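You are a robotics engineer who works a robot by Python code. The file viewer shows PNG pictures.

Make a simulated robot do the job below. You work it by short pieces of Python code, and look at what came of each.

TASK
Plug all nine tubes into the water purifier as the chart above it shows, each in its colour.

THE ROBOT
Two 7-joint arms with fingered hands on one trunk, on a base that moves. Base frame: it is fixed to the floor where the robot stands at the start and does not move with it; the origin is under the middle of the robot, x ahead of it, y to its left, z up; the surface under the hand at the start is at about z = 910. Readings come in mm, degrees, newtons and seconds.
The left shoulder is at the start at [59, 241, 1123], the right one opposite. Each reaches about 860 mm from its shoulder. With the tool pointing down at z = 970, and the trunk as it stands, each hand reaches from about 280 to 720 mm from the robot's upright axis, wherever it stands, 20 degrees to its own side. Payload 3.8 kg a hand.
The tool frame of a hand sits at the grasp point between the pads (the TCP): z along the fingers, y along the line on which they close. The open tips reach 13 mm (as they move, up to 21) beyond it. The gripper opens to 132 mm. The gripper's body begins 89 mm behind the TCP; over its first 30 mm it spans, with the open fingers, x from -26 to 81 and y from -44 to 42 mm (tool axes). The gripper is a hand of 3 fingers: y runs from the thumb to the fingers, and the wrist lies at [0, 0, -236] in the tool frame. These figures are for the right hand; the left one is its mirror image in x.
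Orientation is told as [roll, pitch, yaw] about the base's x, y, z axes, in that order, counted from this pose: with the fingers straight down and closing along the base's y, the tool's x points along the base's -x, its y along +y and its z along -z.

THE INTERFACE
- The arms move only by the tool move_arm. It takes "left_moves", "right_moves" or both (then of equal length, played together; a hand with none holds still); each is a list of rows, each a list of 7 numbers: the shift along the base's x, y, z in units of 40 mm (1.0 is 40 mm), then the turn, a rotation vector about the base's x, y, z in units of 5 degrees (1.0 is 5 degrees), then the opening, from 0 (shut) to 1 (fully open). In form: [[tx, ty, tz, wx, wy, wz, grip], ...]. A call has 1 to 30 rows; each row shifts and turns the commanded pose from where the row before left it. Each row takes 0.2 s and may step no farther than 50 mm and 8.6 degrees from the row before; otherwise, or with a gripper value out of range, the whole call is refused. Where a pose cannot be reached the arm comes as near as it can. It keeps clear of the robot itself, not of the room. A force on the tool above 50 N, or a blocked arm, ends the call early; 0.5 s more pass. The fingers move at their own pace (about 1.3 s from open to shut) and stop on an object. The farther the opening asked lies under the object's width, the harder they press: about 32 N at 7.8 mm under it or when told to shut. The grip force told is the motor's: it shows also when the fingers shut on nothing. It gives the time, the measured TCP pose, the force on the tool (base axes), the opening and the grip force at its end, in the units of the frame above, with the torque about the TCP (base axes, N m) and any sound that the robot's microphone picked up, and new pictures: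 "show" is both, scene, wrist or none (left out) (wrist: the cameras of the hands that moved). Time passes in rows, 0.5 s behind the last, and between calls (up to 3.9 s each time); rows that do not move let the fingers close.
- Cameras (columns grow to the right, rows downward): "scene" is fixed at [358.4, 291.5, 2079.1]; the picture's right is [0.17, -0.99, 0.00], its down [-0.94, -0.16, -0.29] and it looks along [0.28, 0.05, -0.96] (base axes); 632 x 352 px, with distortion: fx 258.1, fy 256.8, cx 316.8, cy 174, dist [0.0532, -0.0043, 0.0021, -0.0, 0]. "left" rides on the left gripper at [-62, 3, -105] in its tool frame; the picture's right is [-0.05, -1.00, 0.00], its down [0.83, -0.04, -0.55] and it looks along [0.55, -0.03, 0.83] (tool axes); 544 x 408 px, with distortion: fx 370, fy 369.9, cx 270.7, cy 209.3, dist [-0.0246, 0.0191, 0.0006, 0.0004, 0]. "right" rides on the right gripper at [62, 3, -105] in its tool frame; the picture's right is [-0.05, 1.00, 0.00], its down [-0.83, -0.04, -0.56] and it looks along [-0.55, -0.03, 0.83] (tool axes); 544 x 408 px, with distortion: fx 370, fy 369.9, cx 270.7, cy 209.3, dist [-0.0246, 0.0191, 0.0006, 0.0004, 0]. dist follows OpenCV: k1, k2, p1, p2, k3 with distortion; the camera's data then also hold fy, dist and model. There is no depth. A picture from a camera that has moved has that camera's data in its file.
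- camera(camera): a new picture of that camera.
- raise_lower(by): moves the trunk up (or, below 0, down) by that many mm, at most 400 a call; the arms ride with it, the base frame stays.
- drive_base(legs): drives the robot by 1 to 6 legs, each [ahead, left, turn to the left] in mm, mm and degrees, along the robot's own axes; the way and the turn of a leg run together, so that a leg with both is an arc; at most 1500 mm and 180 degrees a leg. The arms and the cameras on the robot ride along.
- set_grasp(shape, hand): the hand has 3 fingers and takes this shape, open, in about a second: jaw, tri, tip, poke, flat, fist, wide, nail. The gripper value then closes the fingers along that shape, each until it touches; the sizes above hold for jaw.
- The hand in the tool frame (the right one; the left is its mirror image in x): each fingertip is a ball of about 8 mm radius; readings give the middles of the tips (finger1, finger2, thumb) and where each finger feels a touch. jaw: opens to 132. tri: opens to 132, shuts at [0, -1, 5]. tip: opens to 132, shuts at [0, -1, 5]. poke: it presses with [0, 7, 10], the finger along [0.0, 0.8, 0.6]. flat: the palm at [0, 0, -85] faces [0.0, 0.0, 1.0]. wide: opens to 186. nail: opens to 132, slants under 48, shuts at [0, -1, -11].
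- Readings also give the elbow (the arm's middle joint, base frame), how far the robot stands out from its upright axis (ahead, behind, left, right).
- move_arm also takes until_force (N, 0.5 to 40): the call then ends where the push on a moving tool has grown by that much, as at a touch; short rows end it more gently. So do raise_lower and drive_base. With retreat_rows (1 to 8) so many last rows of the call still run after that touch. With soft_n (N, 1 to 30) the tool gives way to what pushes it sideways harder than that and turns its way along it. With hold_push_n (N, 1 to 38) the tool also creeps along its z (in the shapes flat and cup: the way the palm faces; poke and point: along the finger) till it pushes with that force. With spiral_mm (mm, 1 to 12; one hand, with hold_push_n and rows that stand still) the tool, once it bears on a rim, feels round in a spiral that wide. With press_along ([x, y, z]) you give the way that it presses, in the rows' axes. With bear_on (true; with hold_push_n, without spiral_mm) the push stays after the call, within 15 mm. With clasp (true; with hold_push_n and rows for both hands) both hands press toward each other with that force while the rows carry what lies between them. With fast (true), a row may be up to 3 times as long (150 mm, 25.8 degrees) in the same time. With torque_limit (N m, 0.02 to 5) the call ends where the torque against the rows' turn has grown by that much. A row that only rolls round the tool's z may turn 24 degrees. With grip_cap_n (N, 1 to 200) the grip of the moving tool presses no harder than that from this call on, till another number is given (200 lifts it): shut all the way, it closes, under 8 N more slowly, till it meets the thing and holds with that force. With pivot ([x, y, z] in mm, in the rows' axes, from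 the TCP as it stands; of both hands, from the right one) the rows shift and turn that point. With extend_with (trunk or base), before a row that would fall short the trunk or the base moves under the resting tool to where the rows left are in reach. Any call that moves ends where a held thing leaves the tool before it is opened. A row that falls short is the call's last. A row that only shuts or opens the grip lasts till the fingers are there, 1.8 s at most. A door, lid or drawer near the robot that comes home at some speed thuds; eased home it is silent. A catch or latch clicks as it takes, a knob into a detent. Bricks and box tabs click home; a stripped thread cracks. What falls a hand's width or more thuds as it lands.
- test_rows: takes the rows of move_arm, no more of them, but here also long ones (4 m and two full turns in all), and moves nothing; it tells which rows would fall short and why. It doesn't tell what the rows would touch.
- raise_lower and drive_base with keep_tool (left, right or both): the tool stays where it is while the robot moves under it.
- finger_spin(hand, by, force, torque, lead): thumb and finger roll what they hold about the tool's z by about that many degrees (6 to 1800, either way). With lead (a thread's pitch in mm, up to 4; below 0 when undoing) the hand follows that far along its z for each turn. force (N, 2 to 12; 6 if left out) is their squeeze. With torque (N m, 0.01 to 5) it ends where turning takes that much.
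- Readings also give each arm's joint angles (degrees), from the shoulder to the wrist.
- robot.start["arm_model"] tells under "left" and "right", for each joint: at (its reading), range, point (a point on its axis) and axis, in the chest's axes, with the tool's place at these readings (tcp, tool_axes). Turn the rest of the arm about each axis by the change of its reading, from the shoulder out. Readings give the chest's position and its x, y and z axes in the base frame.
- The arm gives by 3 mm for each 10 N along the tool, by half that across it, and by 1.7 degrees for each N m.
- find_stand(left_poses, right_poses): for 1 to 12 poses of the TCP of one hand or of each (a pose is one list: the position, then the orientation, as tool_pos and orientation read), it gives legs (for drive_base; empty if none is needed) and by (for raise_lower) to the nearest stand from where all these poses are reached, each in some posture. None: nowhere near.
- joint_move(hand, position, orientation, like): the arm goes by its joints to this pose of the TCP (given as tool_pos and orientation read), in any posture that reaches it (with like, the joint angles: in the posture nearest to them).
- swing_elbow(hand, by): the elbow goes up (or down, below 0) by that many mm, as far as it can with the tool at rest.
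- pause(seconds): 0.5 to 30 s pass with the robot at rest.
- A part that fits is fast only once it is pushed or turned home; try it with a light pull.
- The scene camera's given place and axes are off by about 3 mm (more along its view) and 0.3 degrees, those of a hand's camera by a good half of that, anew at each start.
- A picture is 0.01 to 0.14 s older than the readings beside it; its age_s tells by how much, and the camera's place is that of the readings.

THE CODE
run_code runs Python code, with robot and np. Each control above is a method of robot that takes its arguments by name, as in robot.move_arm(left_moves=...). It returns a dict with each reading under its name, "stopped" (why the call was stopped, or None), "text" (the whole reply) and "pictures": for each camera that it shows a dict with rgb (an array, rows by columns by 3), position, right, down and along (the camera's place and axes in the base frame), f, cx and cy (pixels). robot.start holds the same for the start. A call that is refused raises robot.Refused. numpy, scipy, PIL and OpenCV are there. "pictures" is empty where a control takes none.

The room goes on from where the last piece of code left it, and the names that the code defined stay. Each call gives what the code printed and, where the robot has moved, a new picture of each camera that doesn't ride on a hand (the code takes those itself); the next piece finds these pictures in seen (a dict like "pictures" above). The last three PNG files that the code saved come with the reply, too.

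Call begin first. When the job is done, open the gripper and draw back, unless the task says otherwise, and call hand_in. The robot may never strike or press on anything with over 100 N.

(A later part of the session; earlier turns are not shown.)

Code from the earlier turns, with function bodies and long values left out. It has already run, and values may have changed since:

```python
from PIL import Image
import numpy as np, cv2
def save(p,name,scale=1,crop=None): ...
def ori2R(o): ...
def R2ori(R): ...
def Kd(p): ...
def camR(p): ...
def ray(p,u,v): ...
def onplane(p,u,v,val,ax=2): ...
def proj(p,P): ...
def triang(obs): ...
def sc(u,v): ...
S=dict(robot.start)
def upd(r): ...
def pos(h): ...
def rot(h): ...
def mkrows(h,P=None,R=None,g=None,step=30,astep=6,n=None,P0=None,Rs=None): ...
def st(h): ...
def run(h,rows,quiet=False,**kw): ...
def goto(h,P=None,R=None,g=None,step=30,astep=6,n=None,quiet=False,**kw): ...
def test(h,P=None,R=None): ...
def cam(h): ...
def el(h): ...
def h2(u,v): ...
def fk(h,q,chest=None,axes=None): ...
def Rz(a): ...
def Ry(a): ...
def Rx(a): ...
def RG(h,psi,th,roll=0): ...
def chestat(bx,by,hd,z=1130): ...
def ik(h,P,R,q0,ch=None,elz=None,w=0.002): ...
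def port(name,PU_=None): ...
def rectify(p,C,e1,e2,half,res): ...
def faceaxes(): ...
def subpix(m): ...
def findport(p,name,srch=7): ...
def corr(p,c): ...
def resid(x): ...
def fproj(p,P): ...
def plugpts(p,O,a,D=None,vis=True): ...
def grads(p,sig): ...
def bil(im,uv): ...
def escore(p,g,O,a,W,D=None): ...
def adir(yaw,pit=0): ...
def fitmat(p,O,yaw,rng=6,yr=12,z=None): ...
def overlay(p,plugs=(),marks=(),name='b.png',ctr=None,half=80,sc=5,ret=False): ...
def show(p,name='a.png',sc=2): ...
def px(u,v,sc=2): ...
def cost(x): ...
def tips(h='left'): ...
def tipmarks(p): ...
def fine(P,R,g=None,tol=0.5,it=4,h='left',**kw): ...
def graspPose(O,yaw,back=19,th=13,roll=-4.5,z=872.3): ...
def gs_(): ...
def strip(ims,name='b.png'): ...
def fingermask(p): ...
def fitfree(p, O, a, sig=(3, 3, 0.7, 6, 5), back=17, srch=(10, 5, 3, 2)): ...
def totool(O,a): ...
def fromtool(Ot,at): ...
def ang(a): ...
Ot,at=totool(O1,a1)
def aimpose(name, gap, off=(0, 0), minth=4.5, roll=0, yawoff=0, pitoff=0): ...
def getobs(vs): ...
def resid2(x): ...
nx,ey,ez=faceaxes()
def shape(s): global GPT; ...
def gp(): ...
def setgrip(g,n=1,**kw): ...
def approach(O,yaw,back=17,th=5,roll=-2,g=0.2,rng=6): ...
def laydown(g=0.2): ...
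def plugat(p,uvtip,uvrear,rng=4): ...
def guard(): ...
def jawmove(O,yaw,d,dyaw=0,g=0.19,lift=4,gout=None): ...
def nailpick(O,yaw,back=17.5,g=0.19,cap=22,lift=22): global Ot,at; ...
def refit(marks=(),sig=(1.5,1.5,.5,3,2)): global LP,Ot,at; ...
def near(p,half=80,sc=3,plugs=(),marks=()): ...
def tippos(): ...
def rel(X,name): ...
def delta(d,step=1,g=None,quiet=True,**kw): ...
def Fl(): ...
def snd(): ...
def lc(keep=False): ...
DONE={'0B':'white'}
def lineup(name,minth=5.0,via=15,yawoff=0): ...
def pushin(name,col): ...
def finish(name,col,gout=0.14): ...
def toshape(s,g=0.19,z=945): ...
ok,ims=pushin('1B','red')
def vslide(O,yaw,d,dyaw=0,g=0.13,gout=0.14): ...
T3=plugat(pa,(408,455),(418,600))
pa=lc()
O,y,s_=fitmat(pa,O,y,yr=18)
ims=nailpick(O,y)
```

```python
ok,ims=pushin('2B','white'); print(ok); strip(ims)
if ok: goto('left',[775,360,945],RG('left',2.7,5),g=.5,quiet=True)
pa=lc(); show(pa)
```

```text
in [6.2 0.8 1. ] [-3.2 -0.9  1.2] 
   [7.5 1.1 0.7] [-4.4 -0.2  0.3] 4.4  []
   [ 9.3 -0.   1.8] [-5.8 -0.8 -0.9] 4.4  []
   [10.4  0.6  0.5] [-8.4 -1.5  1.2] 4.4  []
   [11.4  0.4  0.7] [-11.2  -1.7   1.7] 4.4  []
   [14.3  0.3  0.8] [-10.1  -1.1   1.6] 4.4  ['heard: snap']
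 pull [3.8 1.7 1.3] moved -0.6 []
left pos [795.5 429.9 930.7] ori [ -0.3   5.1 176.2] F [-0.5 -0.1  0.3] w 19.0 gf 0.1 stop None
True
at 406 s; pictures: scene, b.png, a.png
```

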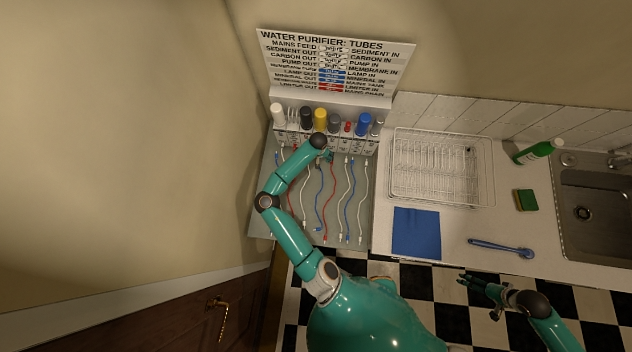

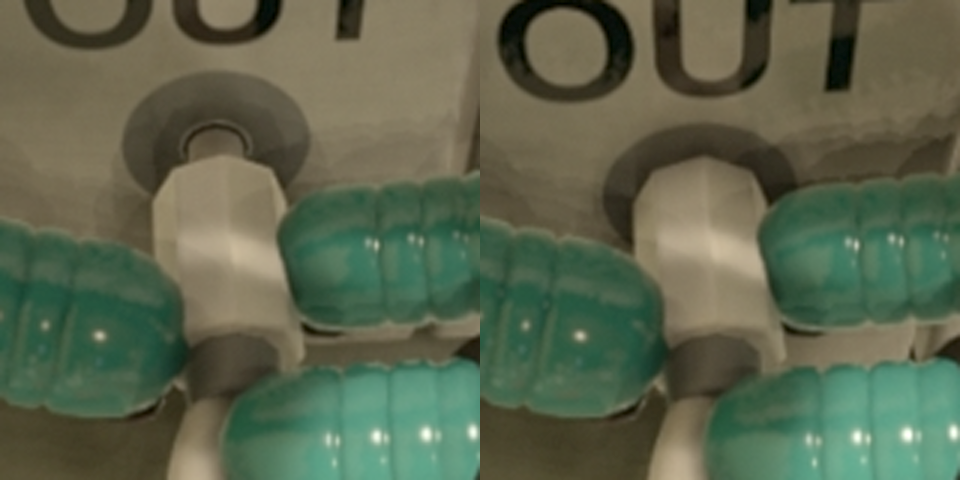

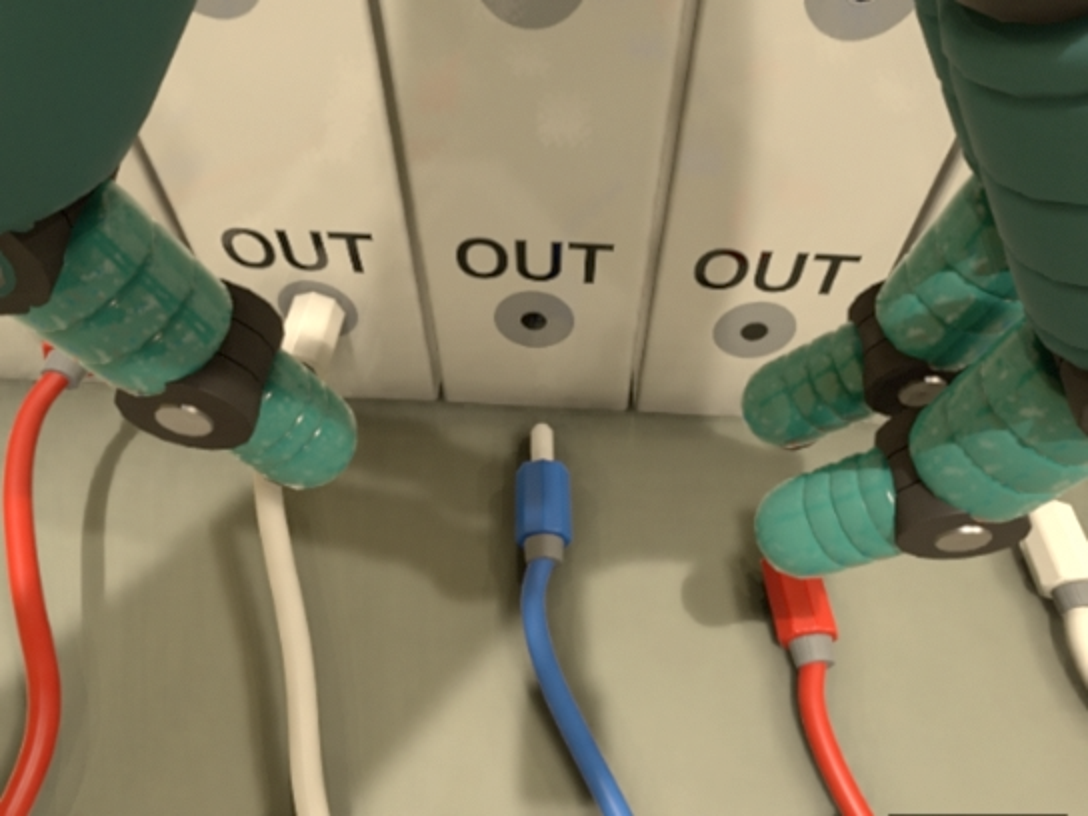

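```python
T4=plugat(pa,(541,423),(543,560)); setgrip(0.19)
def plugin(name,col,ims,**kw):
    im=lineup(name,**kw)
    if im is None: strip(ims[-2:]); return False
    ok,i2=pushin(name,col); strip([im]+i2); print('OK' if ok else 'FAILED',DONE); return ok
ims=nailpick(*T4,back=16.8)
if ims: strip(ims,'a.png'); ok=plugin('3B','blue',ims)
```

```text
plug [819.5 365.8 868.2] 7.2 0.241 len 44.4
fit [818.7 367.3 868.2] 7.6 0.271
fit [820.1 367.3 868.2] 7.3 0.265
left pos [805.2 363.5 859.3] ori [   2.     4.8 -172.3] F [0.1 0.3 0.5] w 25.1 gf 0.1 stop stopped in row 8 (left hand): the force on the tool changed by as much as was asked; the commanded pose now lies on the row's line, as far along as the tool got
gp [804.1 364.6 870.5] [[-6.7, 4.9, -9.9], [10.0, 6.1, -10.5], [1.4, -7.2, -10.5]]
closed [-0.8  0.4  0.   0.6  0.3] 58 [15.1 -1.7 -9.9] [99.7 -1.1  8.1]
left pos [805.  362.8 878.9] ori [   2.     4.9 -172.4] F [-0.3  0.2 -0.3] w 7.7 gf 22.3 stop None
  tips [[-11.6, 9.4, -10.8], [12.6, 12.2, -12.2], [-0.9, -13.4, -13.0]] touch [[-11.0, 4.8, -10.8], [10.5, 7.1, -10.9], [-0.3, -8.1, -11.4]] T [0.02, -0.03, 0.01]
refit [-0.6 -0.5 -0.1  0.6 -0.2] 48 [14.5 -1.4 -9.8] [99.6 -2.2  8.4]
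refit [ 0.  -0.4 -0.   1.2 -0.4] 49 [14.5 -1.4 -9.7] [99.5 -4.3  9.1]
refit [-0.1 -0.1 -0.   0.1  0.5] 54 [14.4 -1.3 -9.8] [99.6 -4.5  8.2]
3B score 0.9 port [ 0.  -0.1  0.2] tip [-8.3 -0.3  1.8] axis [3.5 0.5]
refit [-0. -0. -0. -0. -0.] 51 [14.4 -1.3 -9.8] [99.6 -4.5  8.3]
3B score 0.91 port [ 0.  -0.4  1. ] tip [-8.1 -0.8  1.3] axis [3.2 0.5]
 in [ 6.3 -0.8  0.3] [3.4 0.1 1.1] stopped in row 11 (left hand): the force on the to
NOT ENTERED
FAILED {'0B': 'white', '1B': 'red', '2B': 'white'}
at 424 s; pictures: scene, a.png, b.png
```

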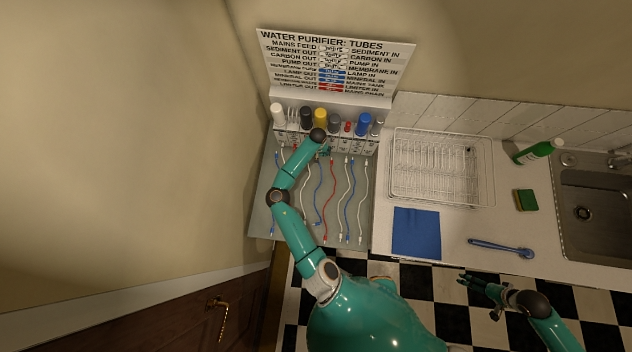

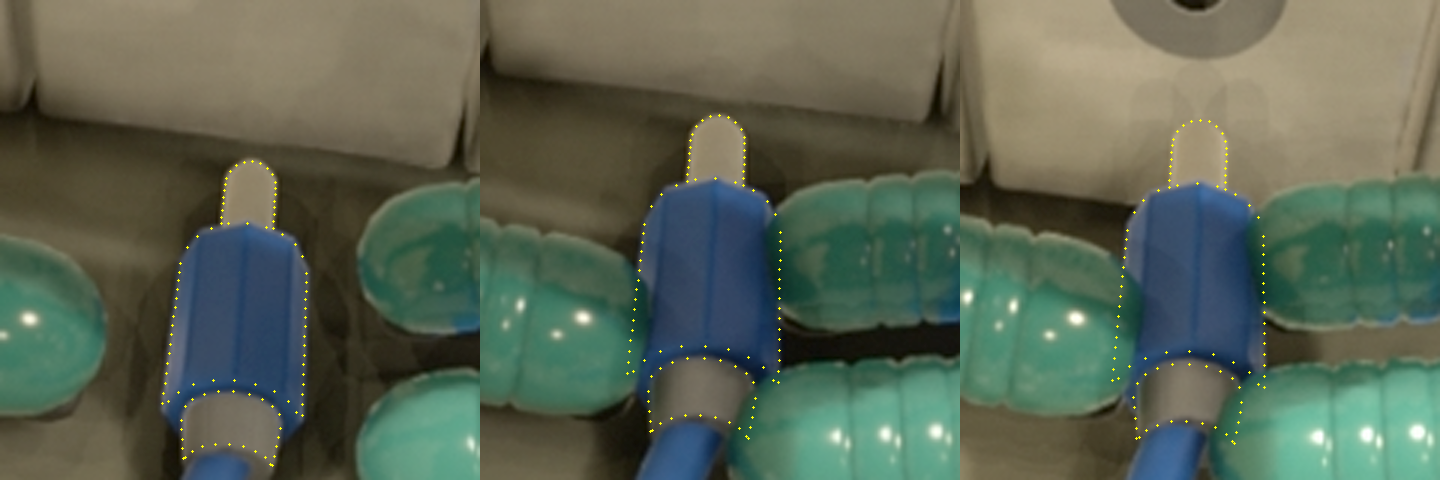

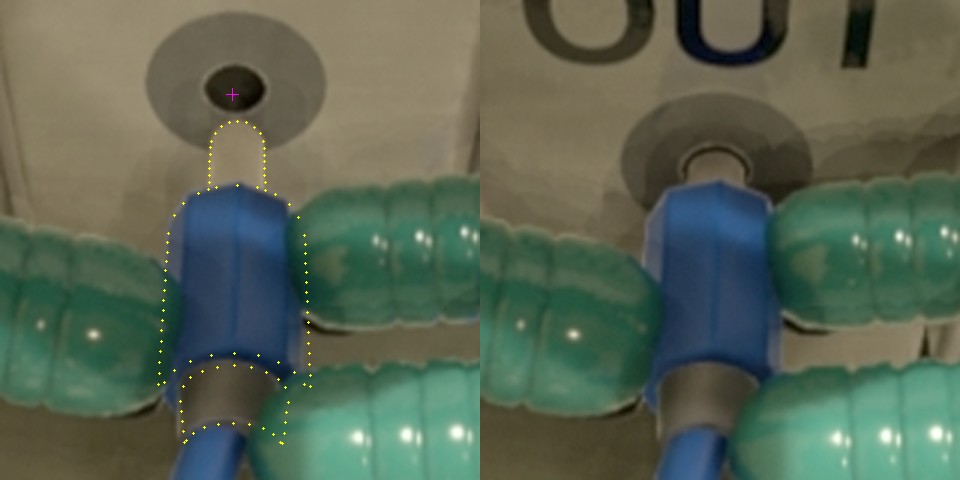

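```python
def pushin(name,col):
    ims=[]; e=rel(tippos(),name)[0]
    if e<5:
        delta(nx*(7-e),step=1.5,until_force=7); print(' in',rel(tippos(),name),Fl(),(S['stopped'] or '')[:50])
    ims.append(near(lc(),sc=3))
    if rel(tippos(),name)[0]<4.5: print('NOT ENTERED'); return False,ims
    ok=False
    for i in range(10):
        delta(nx*2,until_force=9); print('  ',rel(tippos(),name),Fl(),S['left_gripper_width'],(S['stopped'] or '')[:30],snd())
        if any('snap' in l for l in snd()): ok=True; break
        if S['stopped'] or Fl()[0]<-19: break
    ims.append(near(lc(),sc=3))
    if not ok: print('NO SNAP',S.get('left_touch')); return False,ims
    return finish(name,col),ims
ok,ims=pushin('3B','blue'); print(ok); strip(ims)
if ok: goto('left',[760,210,990],RG('left',2.7,5),g=1,quiet=True); pa=lc(); show(pa)
```

```text
[ 6.4 -0.7  0.2] [-2.6  0.1  1.2] 7.3  []
   [ 7.6  0.  -1.2] [-5.1 -0.7  1. ] 7.3  []
   [ 8.   0.1 -1.3] [-5.6 -1.2  2.7] 7.3  []
   [10.1  0.8  0.2] [-9.4  0.2  2.8] 7.3  []
   [9.5 1.2 0.4] [-11.2  -1.1   3.4] 7.4  []
   [11.1  0.5  0.8] [-16.1  -0.3   5.1] 7.5  []
   [13.6  0.7 -0.3] [-13.3  -3.1   1.7] 7.5  ['heard: snap']
 pull [ 3.6 -1.4  1.8] moved -0.6 []
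left pos [800.8 368.9 931.2] ori [  -0.1    5.3 -179.2] F [-1.4 -0.3  0.6] w 19.6 gf 0.2 stop None
True
at 440 s; pictures: scene, b.png, a.png
```

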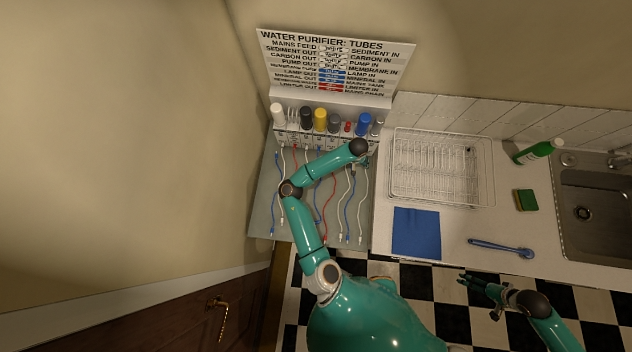

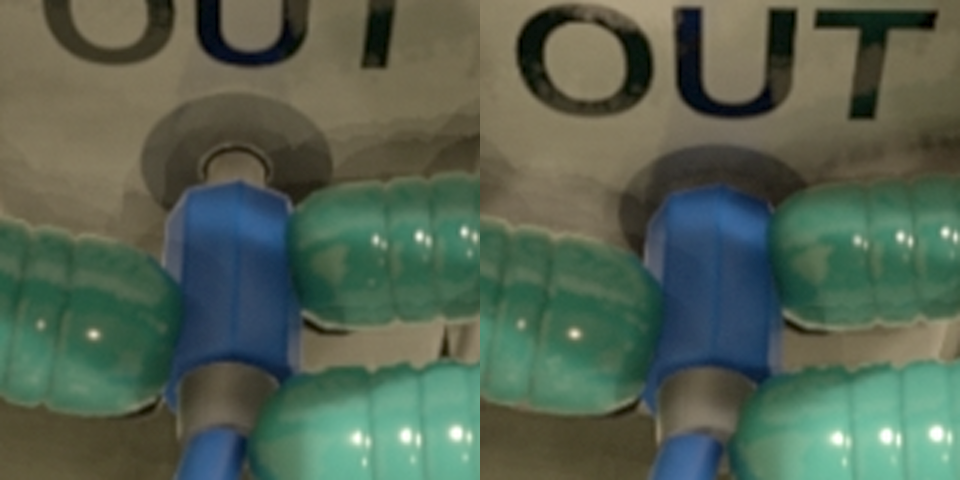

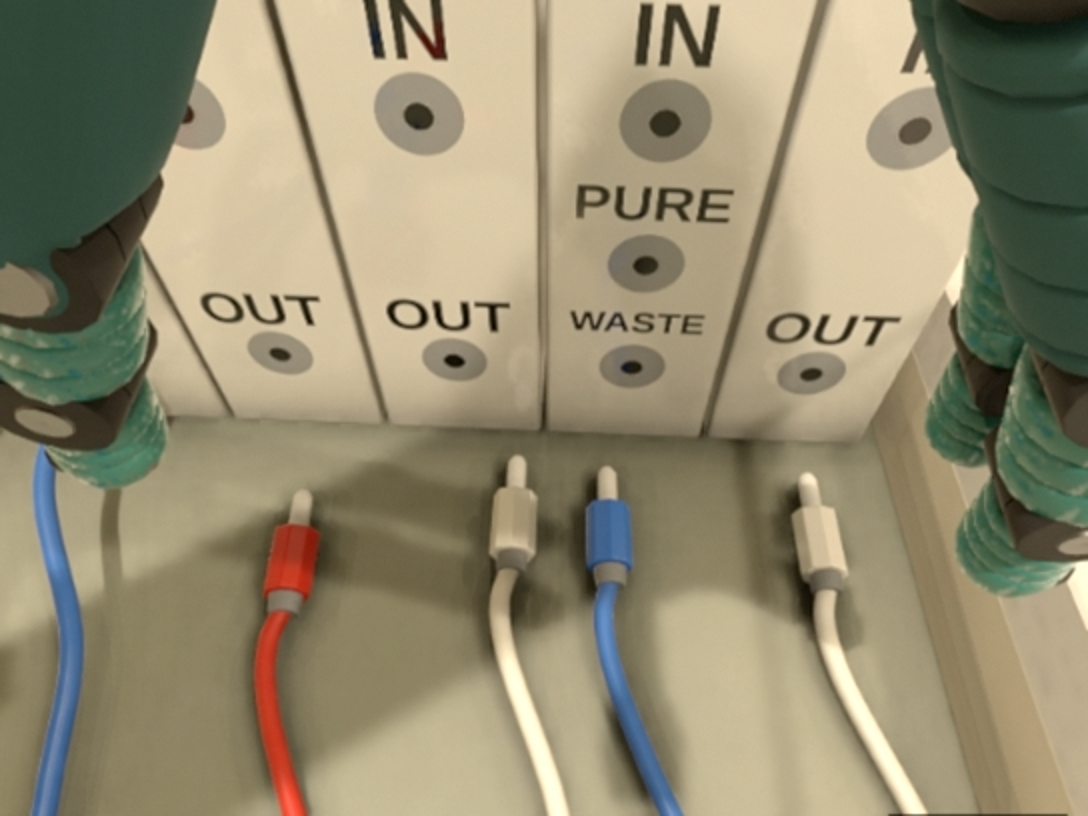

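```python
T5=plugat(pa,(304,490),(282,612)); T6=plugat(pa,(517,455),(513,567)); T7=plugat(pa,(607,466),(611,584)); T8=plugat(pa,(807,473),(828,590))
for uv in [(868,430),(980,812)]: print('mat edge',onplane(pa,*px(*uv),861))
for uv in [(915,355),(1088,740)]: print('counter',onplane(pa,*px(*uv),910))
def topmap(p,x0=370,x1=870,y0=50,y1=650,res=1.6,z=865):
    xs=np.arange(x1,x0,-1/res); ys=np.arange(y1,y0,-1/res); Y,X=np.meshgrid(ys,xs)
    P=np.c_[X.ravel(),Y.ravel(),np.full(X.size,z)]; uv=fproj(p,P).astype(np.float32); bad=((P-p['position'])@p['along'])<.55*np.linalg.norm(P-p['position'],axis=1); uv[bad]=-9
    uv=uv.reshape(*X.shape,2); im=cv2.remap(p['rgb'],uv[...,0],uv[...,1],cv2.INTER_CUBIC)
    im=(255*(im/255.)**.8).astype(np.uint8); ov=im.copy()
    for x in range(int(np.ceil(x0/50))*50,int(x1),50):
        v=int((x1-x)*res); cv2.line(ov,(0,v),(im.shape[1],v),(0,0,0),1); cv2.putText(im,str(x),(2,v-2),0,.45,(255,255,0),1); cv2.putText(ov,str(x),(2,v-2),0,.45,(255,255,0),1)
    for y in range(int(np.ceil(y0/50))*50,int(y1),50):
        u=int((y1-y)*res); cv2.line(ov,(u,0),(u,im.shape[0]),(0,0,0),1); cv2.putText(im,str(y),(u+2,12),0,.45,(255,255,0),1); cv2.putText(ov,str(y),(u+2,12),0,.45,(255,255,0),1)
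    return cv2.addWeighted(im,.75,ov,.25,0)
Image.fromarray(topmap(cam('scene'))).save('a.png')
```

```text
plug [799.8 299.4 868.2] 8.9 0.204 len 44.2
plug [821.3 228.7 868.2] 4.5 0.261 len 43.7
plug [819.9 196.7 868.2] 3.7 0.242 len 44.8
plug [824.1 127.1 868.2] 2.2 0.237 len 44.1
mat edge [868.5  98.9 861. ]
mat edge [739.1  90.7 861. ]
counter [862.5 101.2 910. ]
counter [745.8  87.2 910. ]
at 440 s; pictures: a.png
```

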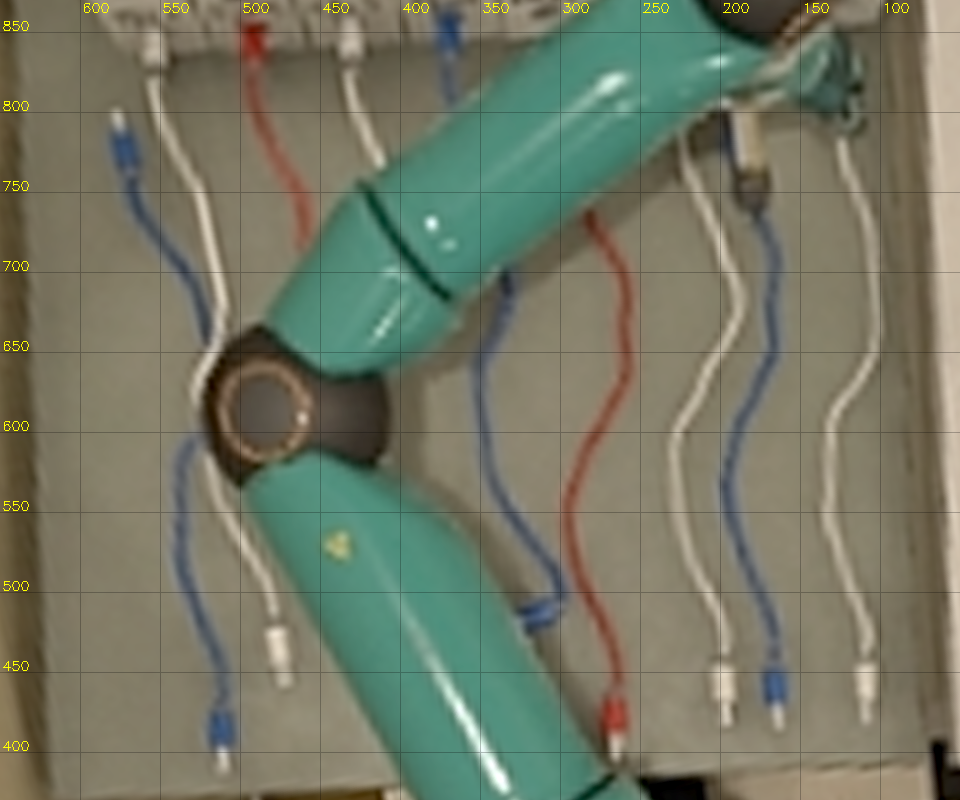

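```python
goto('left',[770,130,1050],RG('left',-10,5),g=0.5); el('left')
pb=lc(); show(pb)
```

```text
left pos [ 771.3  129.8 1046.8] ori [  0.    4.8 170.4] F [ 0.6 -0.4  0.4] w 74.2 gf 8.6 stop None
  elbow [585.7, 359.2, 1189.2] joints [103.0, 69.3, -56.8, 81.7, -88.2, 104.7, 138.9] out [608.0, 280.0, 516.0, 599.0] chest [150.9, 53.6, 1127.9] [129.4, 57.3, -21.9]
at 441 s; pictures: scene, a.png
```

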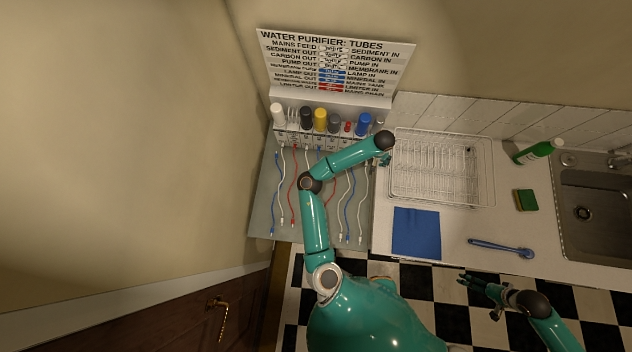

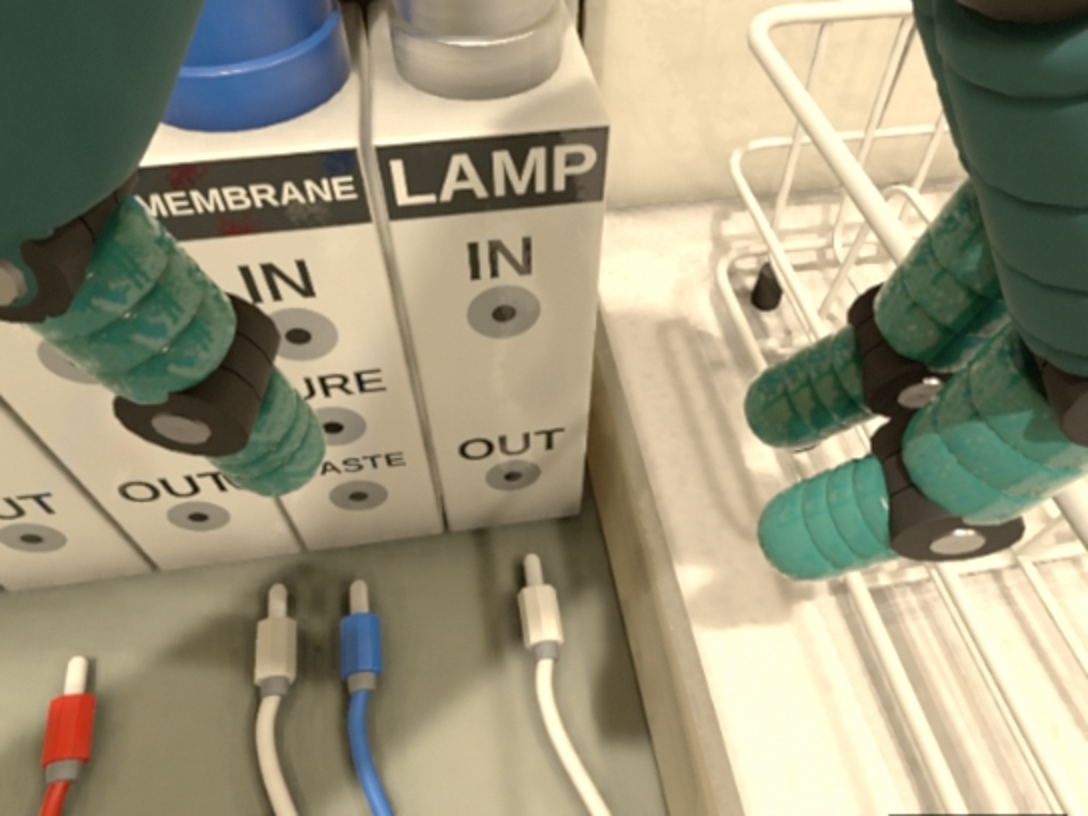

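```python
def planeof(p,a,b):
    n=np.cross(ray(p,*px(*a)),ray(p,*px(*b))); return n/np.linalg.norm(n),np.array(p['position'])
def lineat(pl1,pl2,x):
    A=np.array([pl1[0],pl2[0],[1,0,0]]); return np.linalg.solve(A,[pl1[0]@pl1[1],pl2[0]@pl2[1],x])
for x in (750,850):
    print(lineat(planeof(pb,(603,320),(745,812)),planeof(pa,(945,440),(1088,740)),x), lineat(planeof(pb,(590,480),(668,812)),planeof(pa,(868,430),(980,812)),x))
for z in (900,910): print(z,onplane(pb,*px(603,320),z),onplane(pb,*px(745,812),z))
for z in (1000,1020,1040): print('rail',onplane(pb,*px(757,35),z),onplane(pb,*px(900,245),z))
save(pa,'a.png',5,(0,0,150,260))
```

```text
[750.   71.8 887.5] [750.   90.6 859.4]
[850.   70.3 864.4] [850.   95.1 855.9]
900 [940.   84.2 900. ] [734.7  74.5 900. ]
910 [930.3  86.5 910. ] [733.3  77.1 910. ]
rail [1002.6   15.2 1000. ] [ 865.7   10.9 1000. ]
rail [ 961.5   32.2 1020. ] [ 843.3   28.4 1020. ]
rail [ 920.3   49.2 1040. ] [ 820.9   46.  1040. ]
at 441 s; pictures: a.png
```

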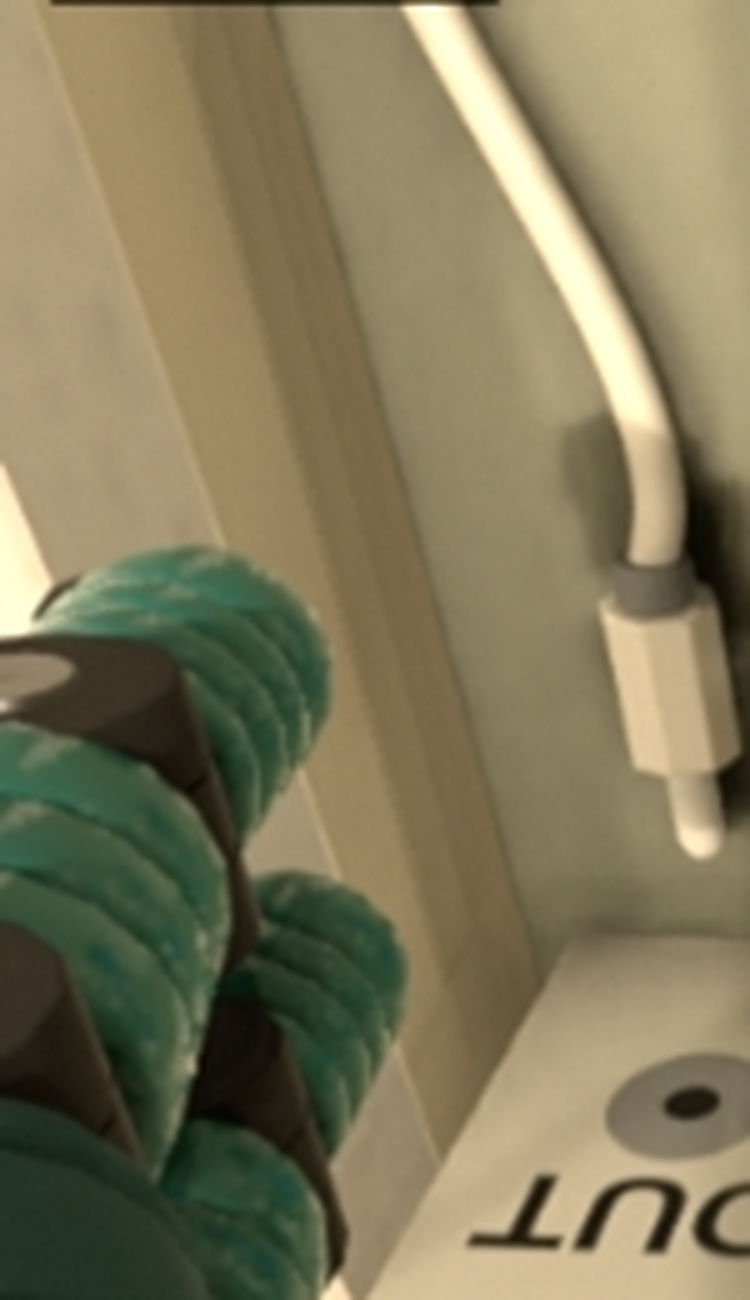

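```python
def lineup(name,minth=5.0,via=15,yawoff=0,roll=0):
    kw=dict(minth=minth,yawoff=yawoff,roll=roll)
    P,R=aimpose(name,9,**kw)
    goto('left',P-nx*via,R,step=12,quiet=True,until_force=8); guard()
    if S['stopped']: print('STOP',S['stopped']); return None
    refit(); P,R=aimpose(name,9,**kw); goto('left',P,R,step=5,quiet=True,until_force=3)
    if S['stopped']: print('STOP',S['stopped']); return None
    for i in range(3):
        im=refit(marks=[port(name)]); f=findport(LP,name,srch=4)
        e=rel(tippos(),name); o=rel(f[2],name) if f and f[1]>.7 else np.zeros(3)
        err=e-o*[0,1,.6]-[0,0,.6]; print(name,'score',round(float(f[1]),2),'port',o,'tip',e,'axis',ang(fromtool(Ot,at)[1]))
        if np.hypot(err[1],err[2])<.8: break
        delta(-ey*err[1]-ez*err[2],step=2)
    return im
goto('left',[775,230,960],RG('left',2.7,5),quiet=True); toshape('jaw',0.13)
O,y,ims=vslide(*T6,(-10,34)); T6=(O,y)
goto('left',[780,200,945],RG('left',2.7,5),quiet=True); toshape('nail',1); pa=lc(); show(pa); setgrip(.19)
T7=fitmat(pa,*T7)[:2]; T6=fitmat(pa,*T6,yr=18)[:2]; print(T6,T7)
ims=nailpick(*T7,back=17.5)
if ims: strip(ims)
```

```text
fit [822.  228.8 868.2] 4.4 0.265
fit [820.4 228.2 868.2] 4.5 0.298
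left pos [802.9 228.5 876.4] ori [   2.3    5.1 -175.4] F [-0.5  0.4  0.1] w 17.1 gf 0.1 stop stopped in row 7 (left hand): the force on the tool changed by as much as was asked; the commanded pose now lies on the row's line, as far along as the tool got
gp [803.3 228.8 871.6] [None, [18.9, 18.7, -9.5], None]
left pos [792.7 260.6 875.1] ori [   2.3    5.2 -175.2] F [ 0.3 -1.   2.8] w 9.8 gf 3.6 stop None
(array([812. , 264.2, 868.2]), np.float64(15.923338047736863)) (array([819.5, 196.3, 868.2]), np.float64(4.249283946062976))
fit [820.1 197.1 868.2] 4.7 0.253
fit [819.2 196.8 868.2] 4.4 0.26
left pos [802.8 193.5 858.6] ori [   2.1    5.2 -175.4] F [-0.8 -0.1  0.6] w 25.3 gf 0.0 stop stopped in row 8 (left hand): the force on the tool changed by as much as was asked; the commanded pose now lies on the row's line, as far along as the tool got
gp [801.7 194.6 869.8] [[-16.0, 15.5, -2.8], None, None]
closed [1.  0.4 0.1 3.9 0.3] 56 [18.  -3.  -9.8] [99.4 -6.9  8.6]
left pos [802.4 193.9 877.3] ori [   2.1    5.3 -175.4] F [-0.8  0.3  0.8] w 5.9 gf 21.4 stop None
  tips [[-11.9, 7.9, -11.2], [11.7, 11.3, -11.3], [0.3, -13.1, -12.7]] touch [[-7.0, 5.4, -10.6], [11.1, 5.8, -10.6], [0.6, -7.4, -10.5]] T [0.01, 0.06, 0.0]
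refit [-0.4 -0.3  0.   2.4  0.3] 50 [17.6 -3.3 -9.9] [ 99.1 -11.    7.9]
at 476 s; pictures: scene, a.png, b.png
```

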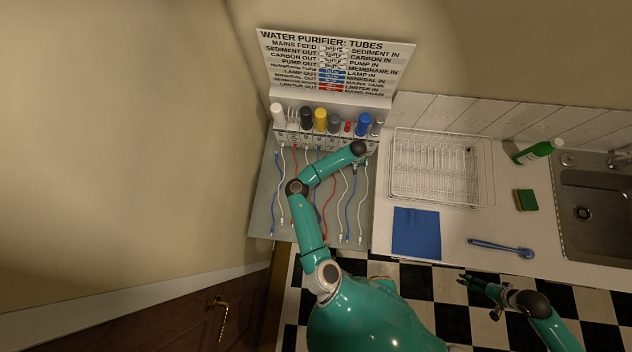

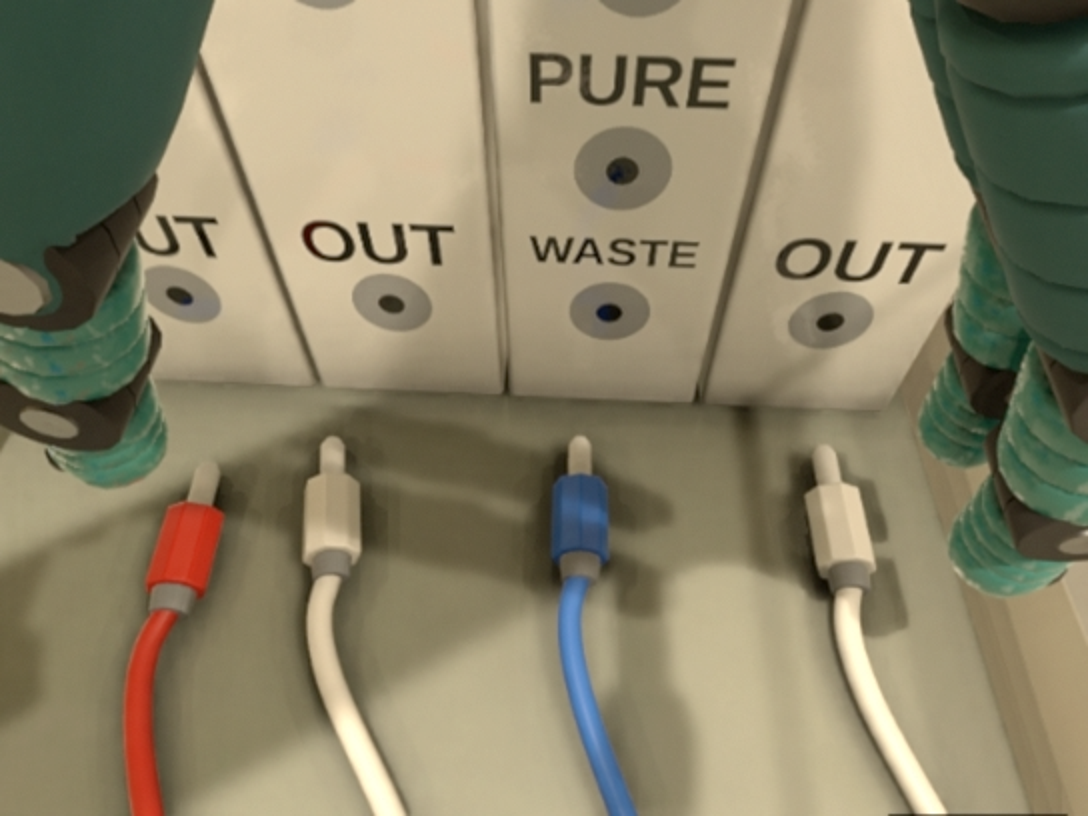

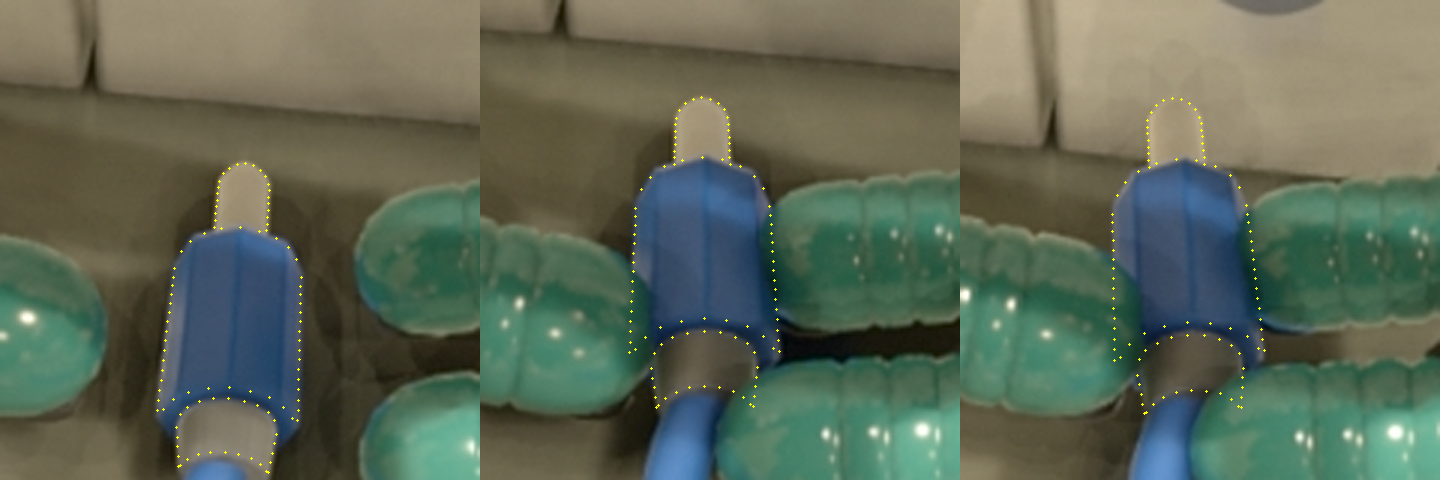

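```python
P,R=aimpose('7B',24,minth=5,roll=-15); goto('left',P+ey*35+ez*5,R,step=10,until_force=6)
ok=plugin('7B','blue',ims,roll=-15)
if ok: goto('left',[770,240,960],RG('left',2.7,5),g=.9,quiet=True); pa=lc(); show(pa)
```

```text
left pos [801.  160.  893.5] ori [ 14.8   6.3 178.1] F [-0.8  0.4 -0.4] w 5.7 gf 21.6 stop None
refit [ 0.  -0.1 -0.   0.5 -0.4] 55 [17.6 -3.4 -9.8] [ 98.9 -12.1   8.4]
refit [-0.1 -0.2 -0.1  0.2  0.3] 53 [17.5 -3.2 -9.8] [ 98.9 -12.3   7.8]
7B score 0.71 port [ 0.  -0.7 -1.1] tip [-9.5  0.   0.1] axis [3.3 0.2]
 in [6.2 1.  0. ] [-3.2 -1.   0.6] 
   [7.6 1.2 0.4] [-6.6 -1.   1.2] 5.6  []
   [ 8.5 -0.   1.8] [-8.4  1.   0.6] 5.6  []
   [8.5 1.4 0.4] [-11.    0.7   1.4] 5.7  []
   [9.5 1.2 0.2] [-15.8   2.    2.8] 5.5  []
   [13.1  0.3  0.7] [-11.2   0.4   2.4] 5.6  ['heard: snap']
 pull [ 5.9 -2.8  1.9] moved -1.9 []
left pos [811.4 127.1 928.6] ori [ 14.5   6.8 177.5] F [0.3 0.9 0. ] w 19.0 gf 0.0 stop None
OK {'0B': 'white', '1B': 'red', '2B': 'white', '3B': 'blue', '7B': 'blue'}
at 500 s; pictures: scene, b.png, a.png
```

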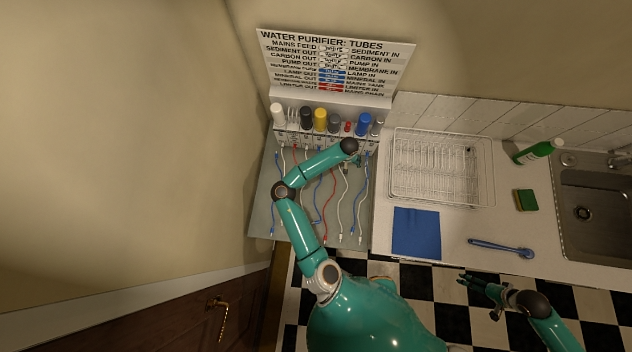

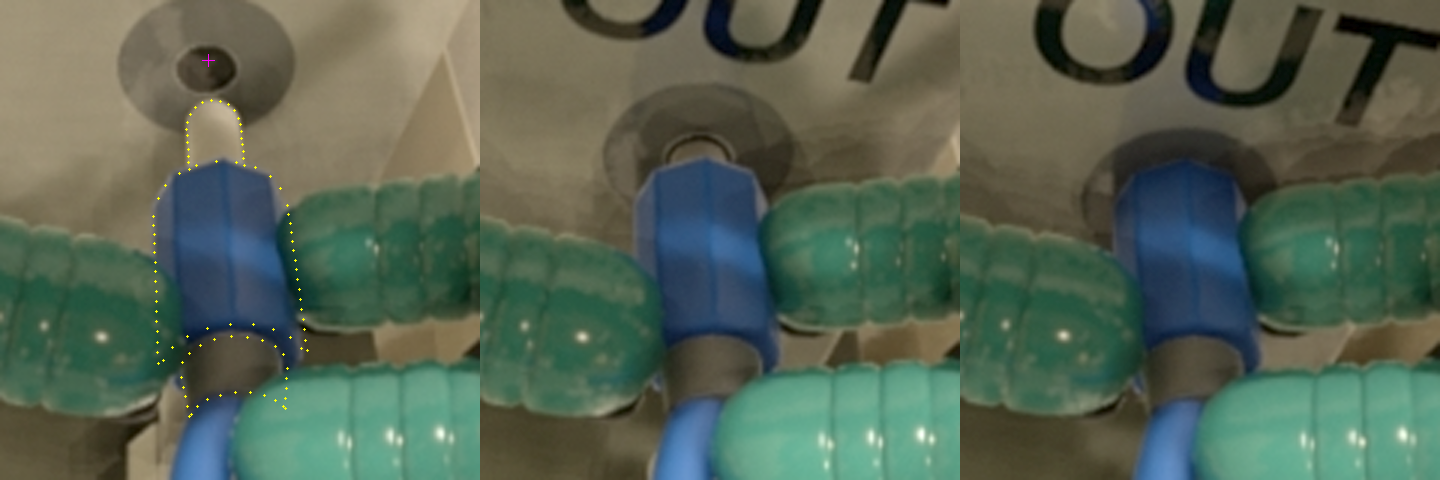

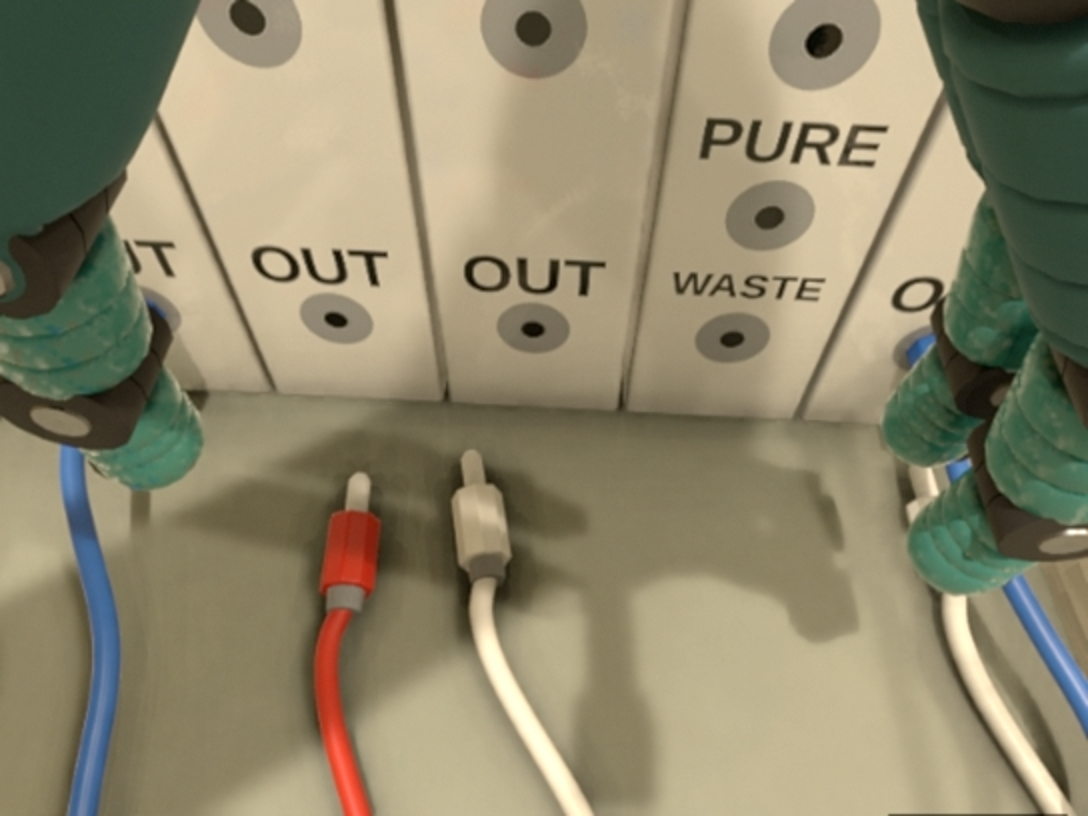

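```python
T5=plugat(pa,(360,473),(343,610)); T6=plugat(pa,(471,450),(488,579))
toshape('jaw',0.14)
O,y,ims=vslide(*T6,(0,-15),dyaw=-8,g=0.14); T6=(O,y)
O,y,ims=vslide(*T5,(-4,14),dyaw=-3,g=0.17,gout=.17); T5=(O,y)
goto('left',[775,290,945],RG('left',2.7,5),quiet=True); toshape('nail',1); pa=lc(); show(pa); setgrip(.19)
T5=fitmat(pa,*T5,yr=18)[:2]; T6=fitmat(pa,*T6,yr=18)[:2]; print(T5,T6)
ims=nailpick(*T5,back=17.2)
if ims: strip(ims)
```

```text
plug [800.3 300.2 868.2] 8.7 0.237 len 44.4
plug [812.8 265.8 868.2] 16.0 0.261 len 44.5
fit [812.1 265.  868.2] 15.8 0.289
fit [812.8 264.6 868.2] 16.0 0.3
left pos [795.8 258.6 875.8] ori [   2.3    4.6 -163.7] F [0.1 0.2 0.8] w 18.6 gf 0.2 stop stopped in row 5 (left hand): the force on the tool changed by as much as was asked; the commanded pose now lies on the row's line, as far along as the tool got
gp [796.1 259.  871. ] [None, None, [-4.9, -19.8, 14.8]]
left pos [796.2 243.7 875.1] ori [   2.1    4.9 -171.7] F [-0.3  0.5  0. ] w 10.4 gf 3.8 stop None
fit [799.  297.9 868.2] 8.8 0.242
fit [799.2 299.  868.2] 8.7 0.262
left pos [781.  294.9 874.7] ori [   1.9    5.  -170.9] F [0.1 0.4 0.4] w 22.5 gf 0.0 stop stopped in row 9 (left hand): the force on the tool changed by as much as was asked; the commanded pose now lies on the row's line, as far along as the tool got
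gp [781.4 295.3 869.9] [None, None, [-4.3, -23.4, 14.3]]
left pos [777.4 308.7 875. ] ori [   2.1    5.1 -174.1] F [ 0.7 -0.7  1.9] w 10.1 gf 4.0 stop None
(array([797.1, 312.9, 868.2]), np.float64(12.35812844209872)) (array([815. , 248.3, 868.2]), np.float64(12.481304427043334))
fit [796.  312.9 868.2] 12.9 0.25
fit [796.4 313.  868.2] 12.6 0.252
left pos [781.8 309.3 859.4] ori [   1.5    5.4 -167.2] F [1.2 0.4 2.4] w 25.2 gf 0.0 stop stopped in row 10 (left hand): the force on the tool changed by as much as was asked; the commanded pose now lies on the row's line, as far along as the tool got
gp [780.5 310.1 870.6] [None, None, [-5.3, -24.5, 14.2]]
closed [1.1 2.6 0.1 4.9 0.3] 63 [16.4 -3.2 -9.4] [99.3 -8.5  7.7]
left pos [781.1 308.3 878. ] ori [   2.     5.  -167.1] F [ 0.1 -0.2 -1.3] w 6.2 gf 15.6 stop None
  tips [[-12.1, 9.9, -10.7], [12.4, 10.9, -10.3], [0.0, -13.6, -12.1]] touch [[-9.3, 4.4, -10.0], [11.1, 4.8, -9.9], [1.3, -8.5, -10.7]] T [0.0, 0.0, 0.03]
refit [-0.3 -0.2 -0.   1.1  0.5] 60 [16.1 -3.3 -9.5] [ 99.2 -10.5   6.7]
at 543 s; pictures: scene, a.png, b.png
```

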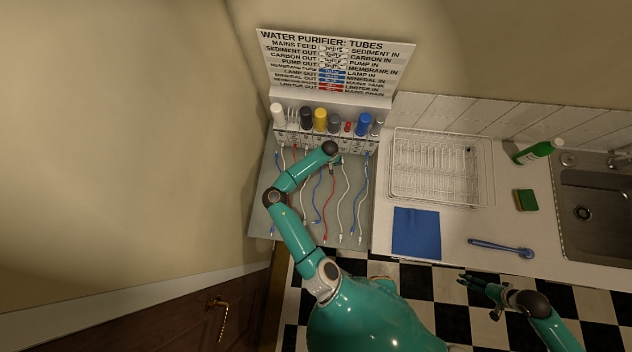

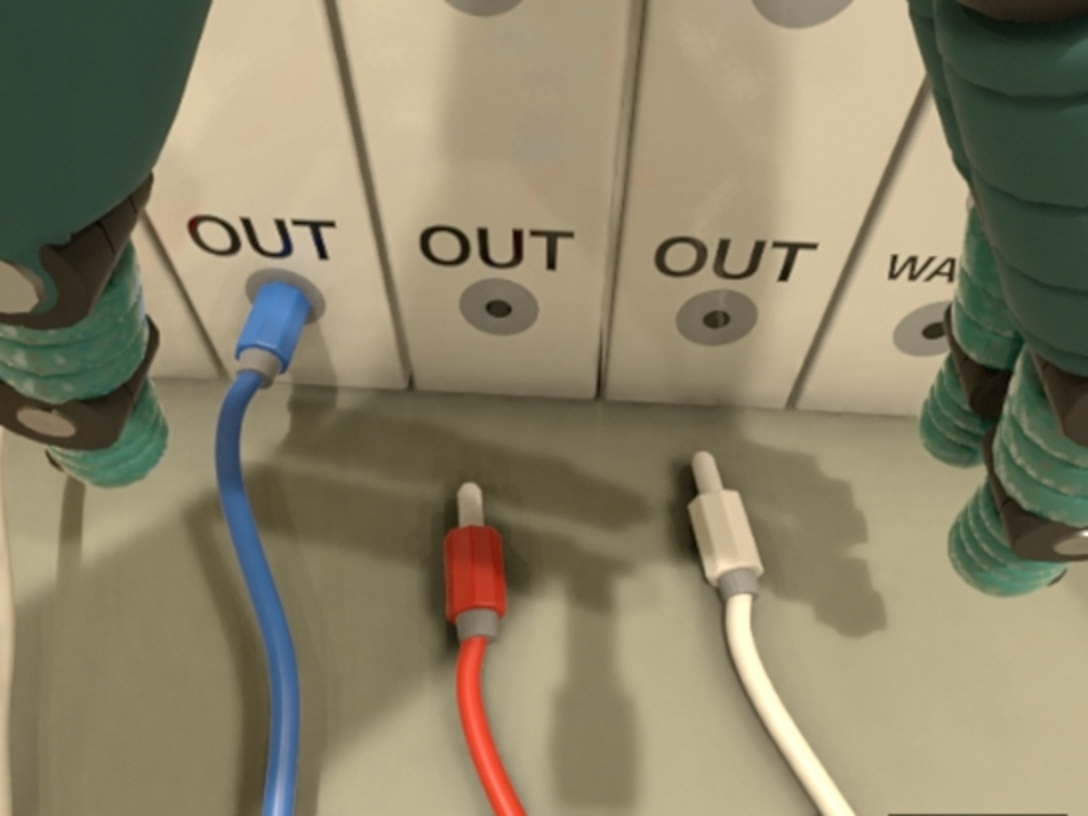

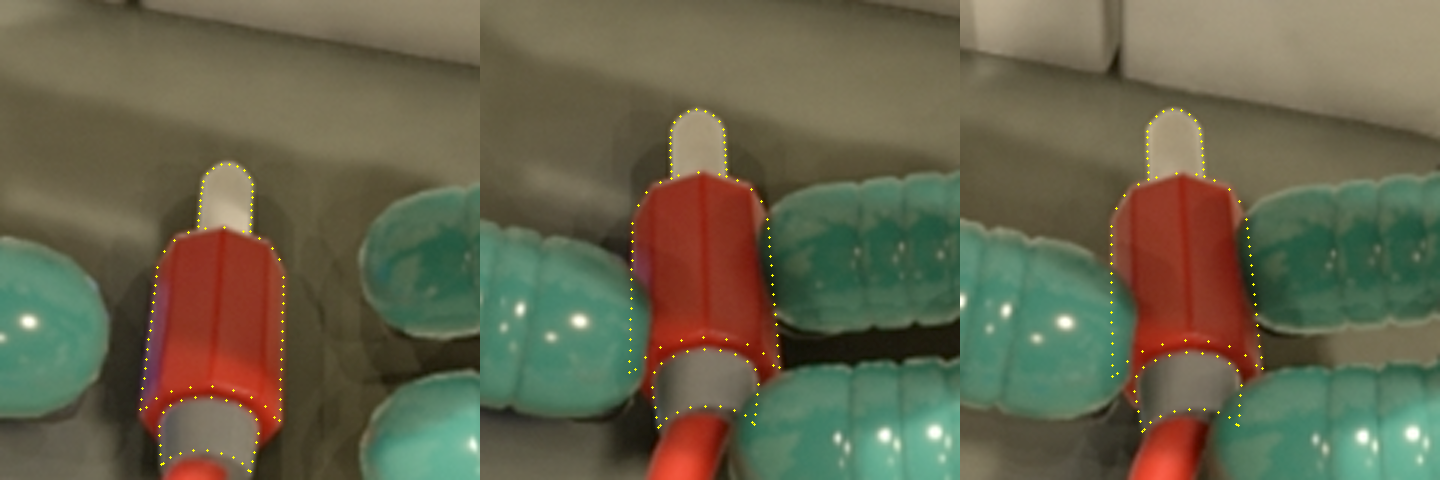

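```python
P,R=aimpose('6B',30,minth=5); goto('left',[785,290,900],R,step=10,quiet=True); goto('left',P+ez*10,R,step=12,until_force=6)
ok=plugin('6B','red',ims)
if ok: goto('left',[770,255,960],RG('left',2.7,5),g=.9,quiet=True); pa=lc(); show(pa)
```

```text
left pos [794.7 189.5 897.5] ori [ -0.1   4.9 176.6] F [ 0.2 -0.5 -0.1] w 6.2 gf 15.7 stop None
refit [-0.2 -0.4 -0.1  0.9 -1. ] 53 [15.9 -3.2 -9.2] [ 98.9 -12.    8.4]
refit [ 0.2 -0.  -0.   0.2  1. ] 57 [16.1 -3.2 -9.4] [ 99.  -12.4   6.6]
6B score 0.91 port [-0.  -0.4 -1.3] tip [-9.4  0.8  0.4] axis [3.  1.1]
refit [ 0.   0.  -0.1 -0.1  0.3] 57 [16.2 -3.2 -9.4] [ 99.1 -12.2   6.1]
6B score 0.9 port [-0.  -0.5 -0.7] tip [-7.8 -0.5  0.7] axis [2.8 1.5]
 in [ 6.   0.3 -0.3] [-4.3  1.  -0.1] 
   [ 6.9 -1.   1.1] [-3.3  0.3 -0.4] 5.8  []
   [ 7.4 -0.8  0.6] [-5.3 -0.5  0.6] 5.8  []
   [9.  0.3 0.8] [-10.2   0.7   0.8] 5.8  []
   [10.9 -0.   1.3] [-12.5   0.1   0.8] 5.8  []
   [12.2 -0.4  1.6] [-9.4  0.7  0.5] 5.8  ['heard: snap']
 pull [ 5.8 -1.9  0.3] moved -1.5 []
left pos [807.8 187.8 930.8] ori [  0.2   5.  176. ] F [-0.3 -0.2  0. ] w 18.5 gf 0.1 stop None
OK {'0B': 'white', '1B': 'red', '2B': 'white', '3B': 'blue', '7B': 'blue', '6B': 'red'}
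at 570 s; pictures: scene, b.png, a.png
```

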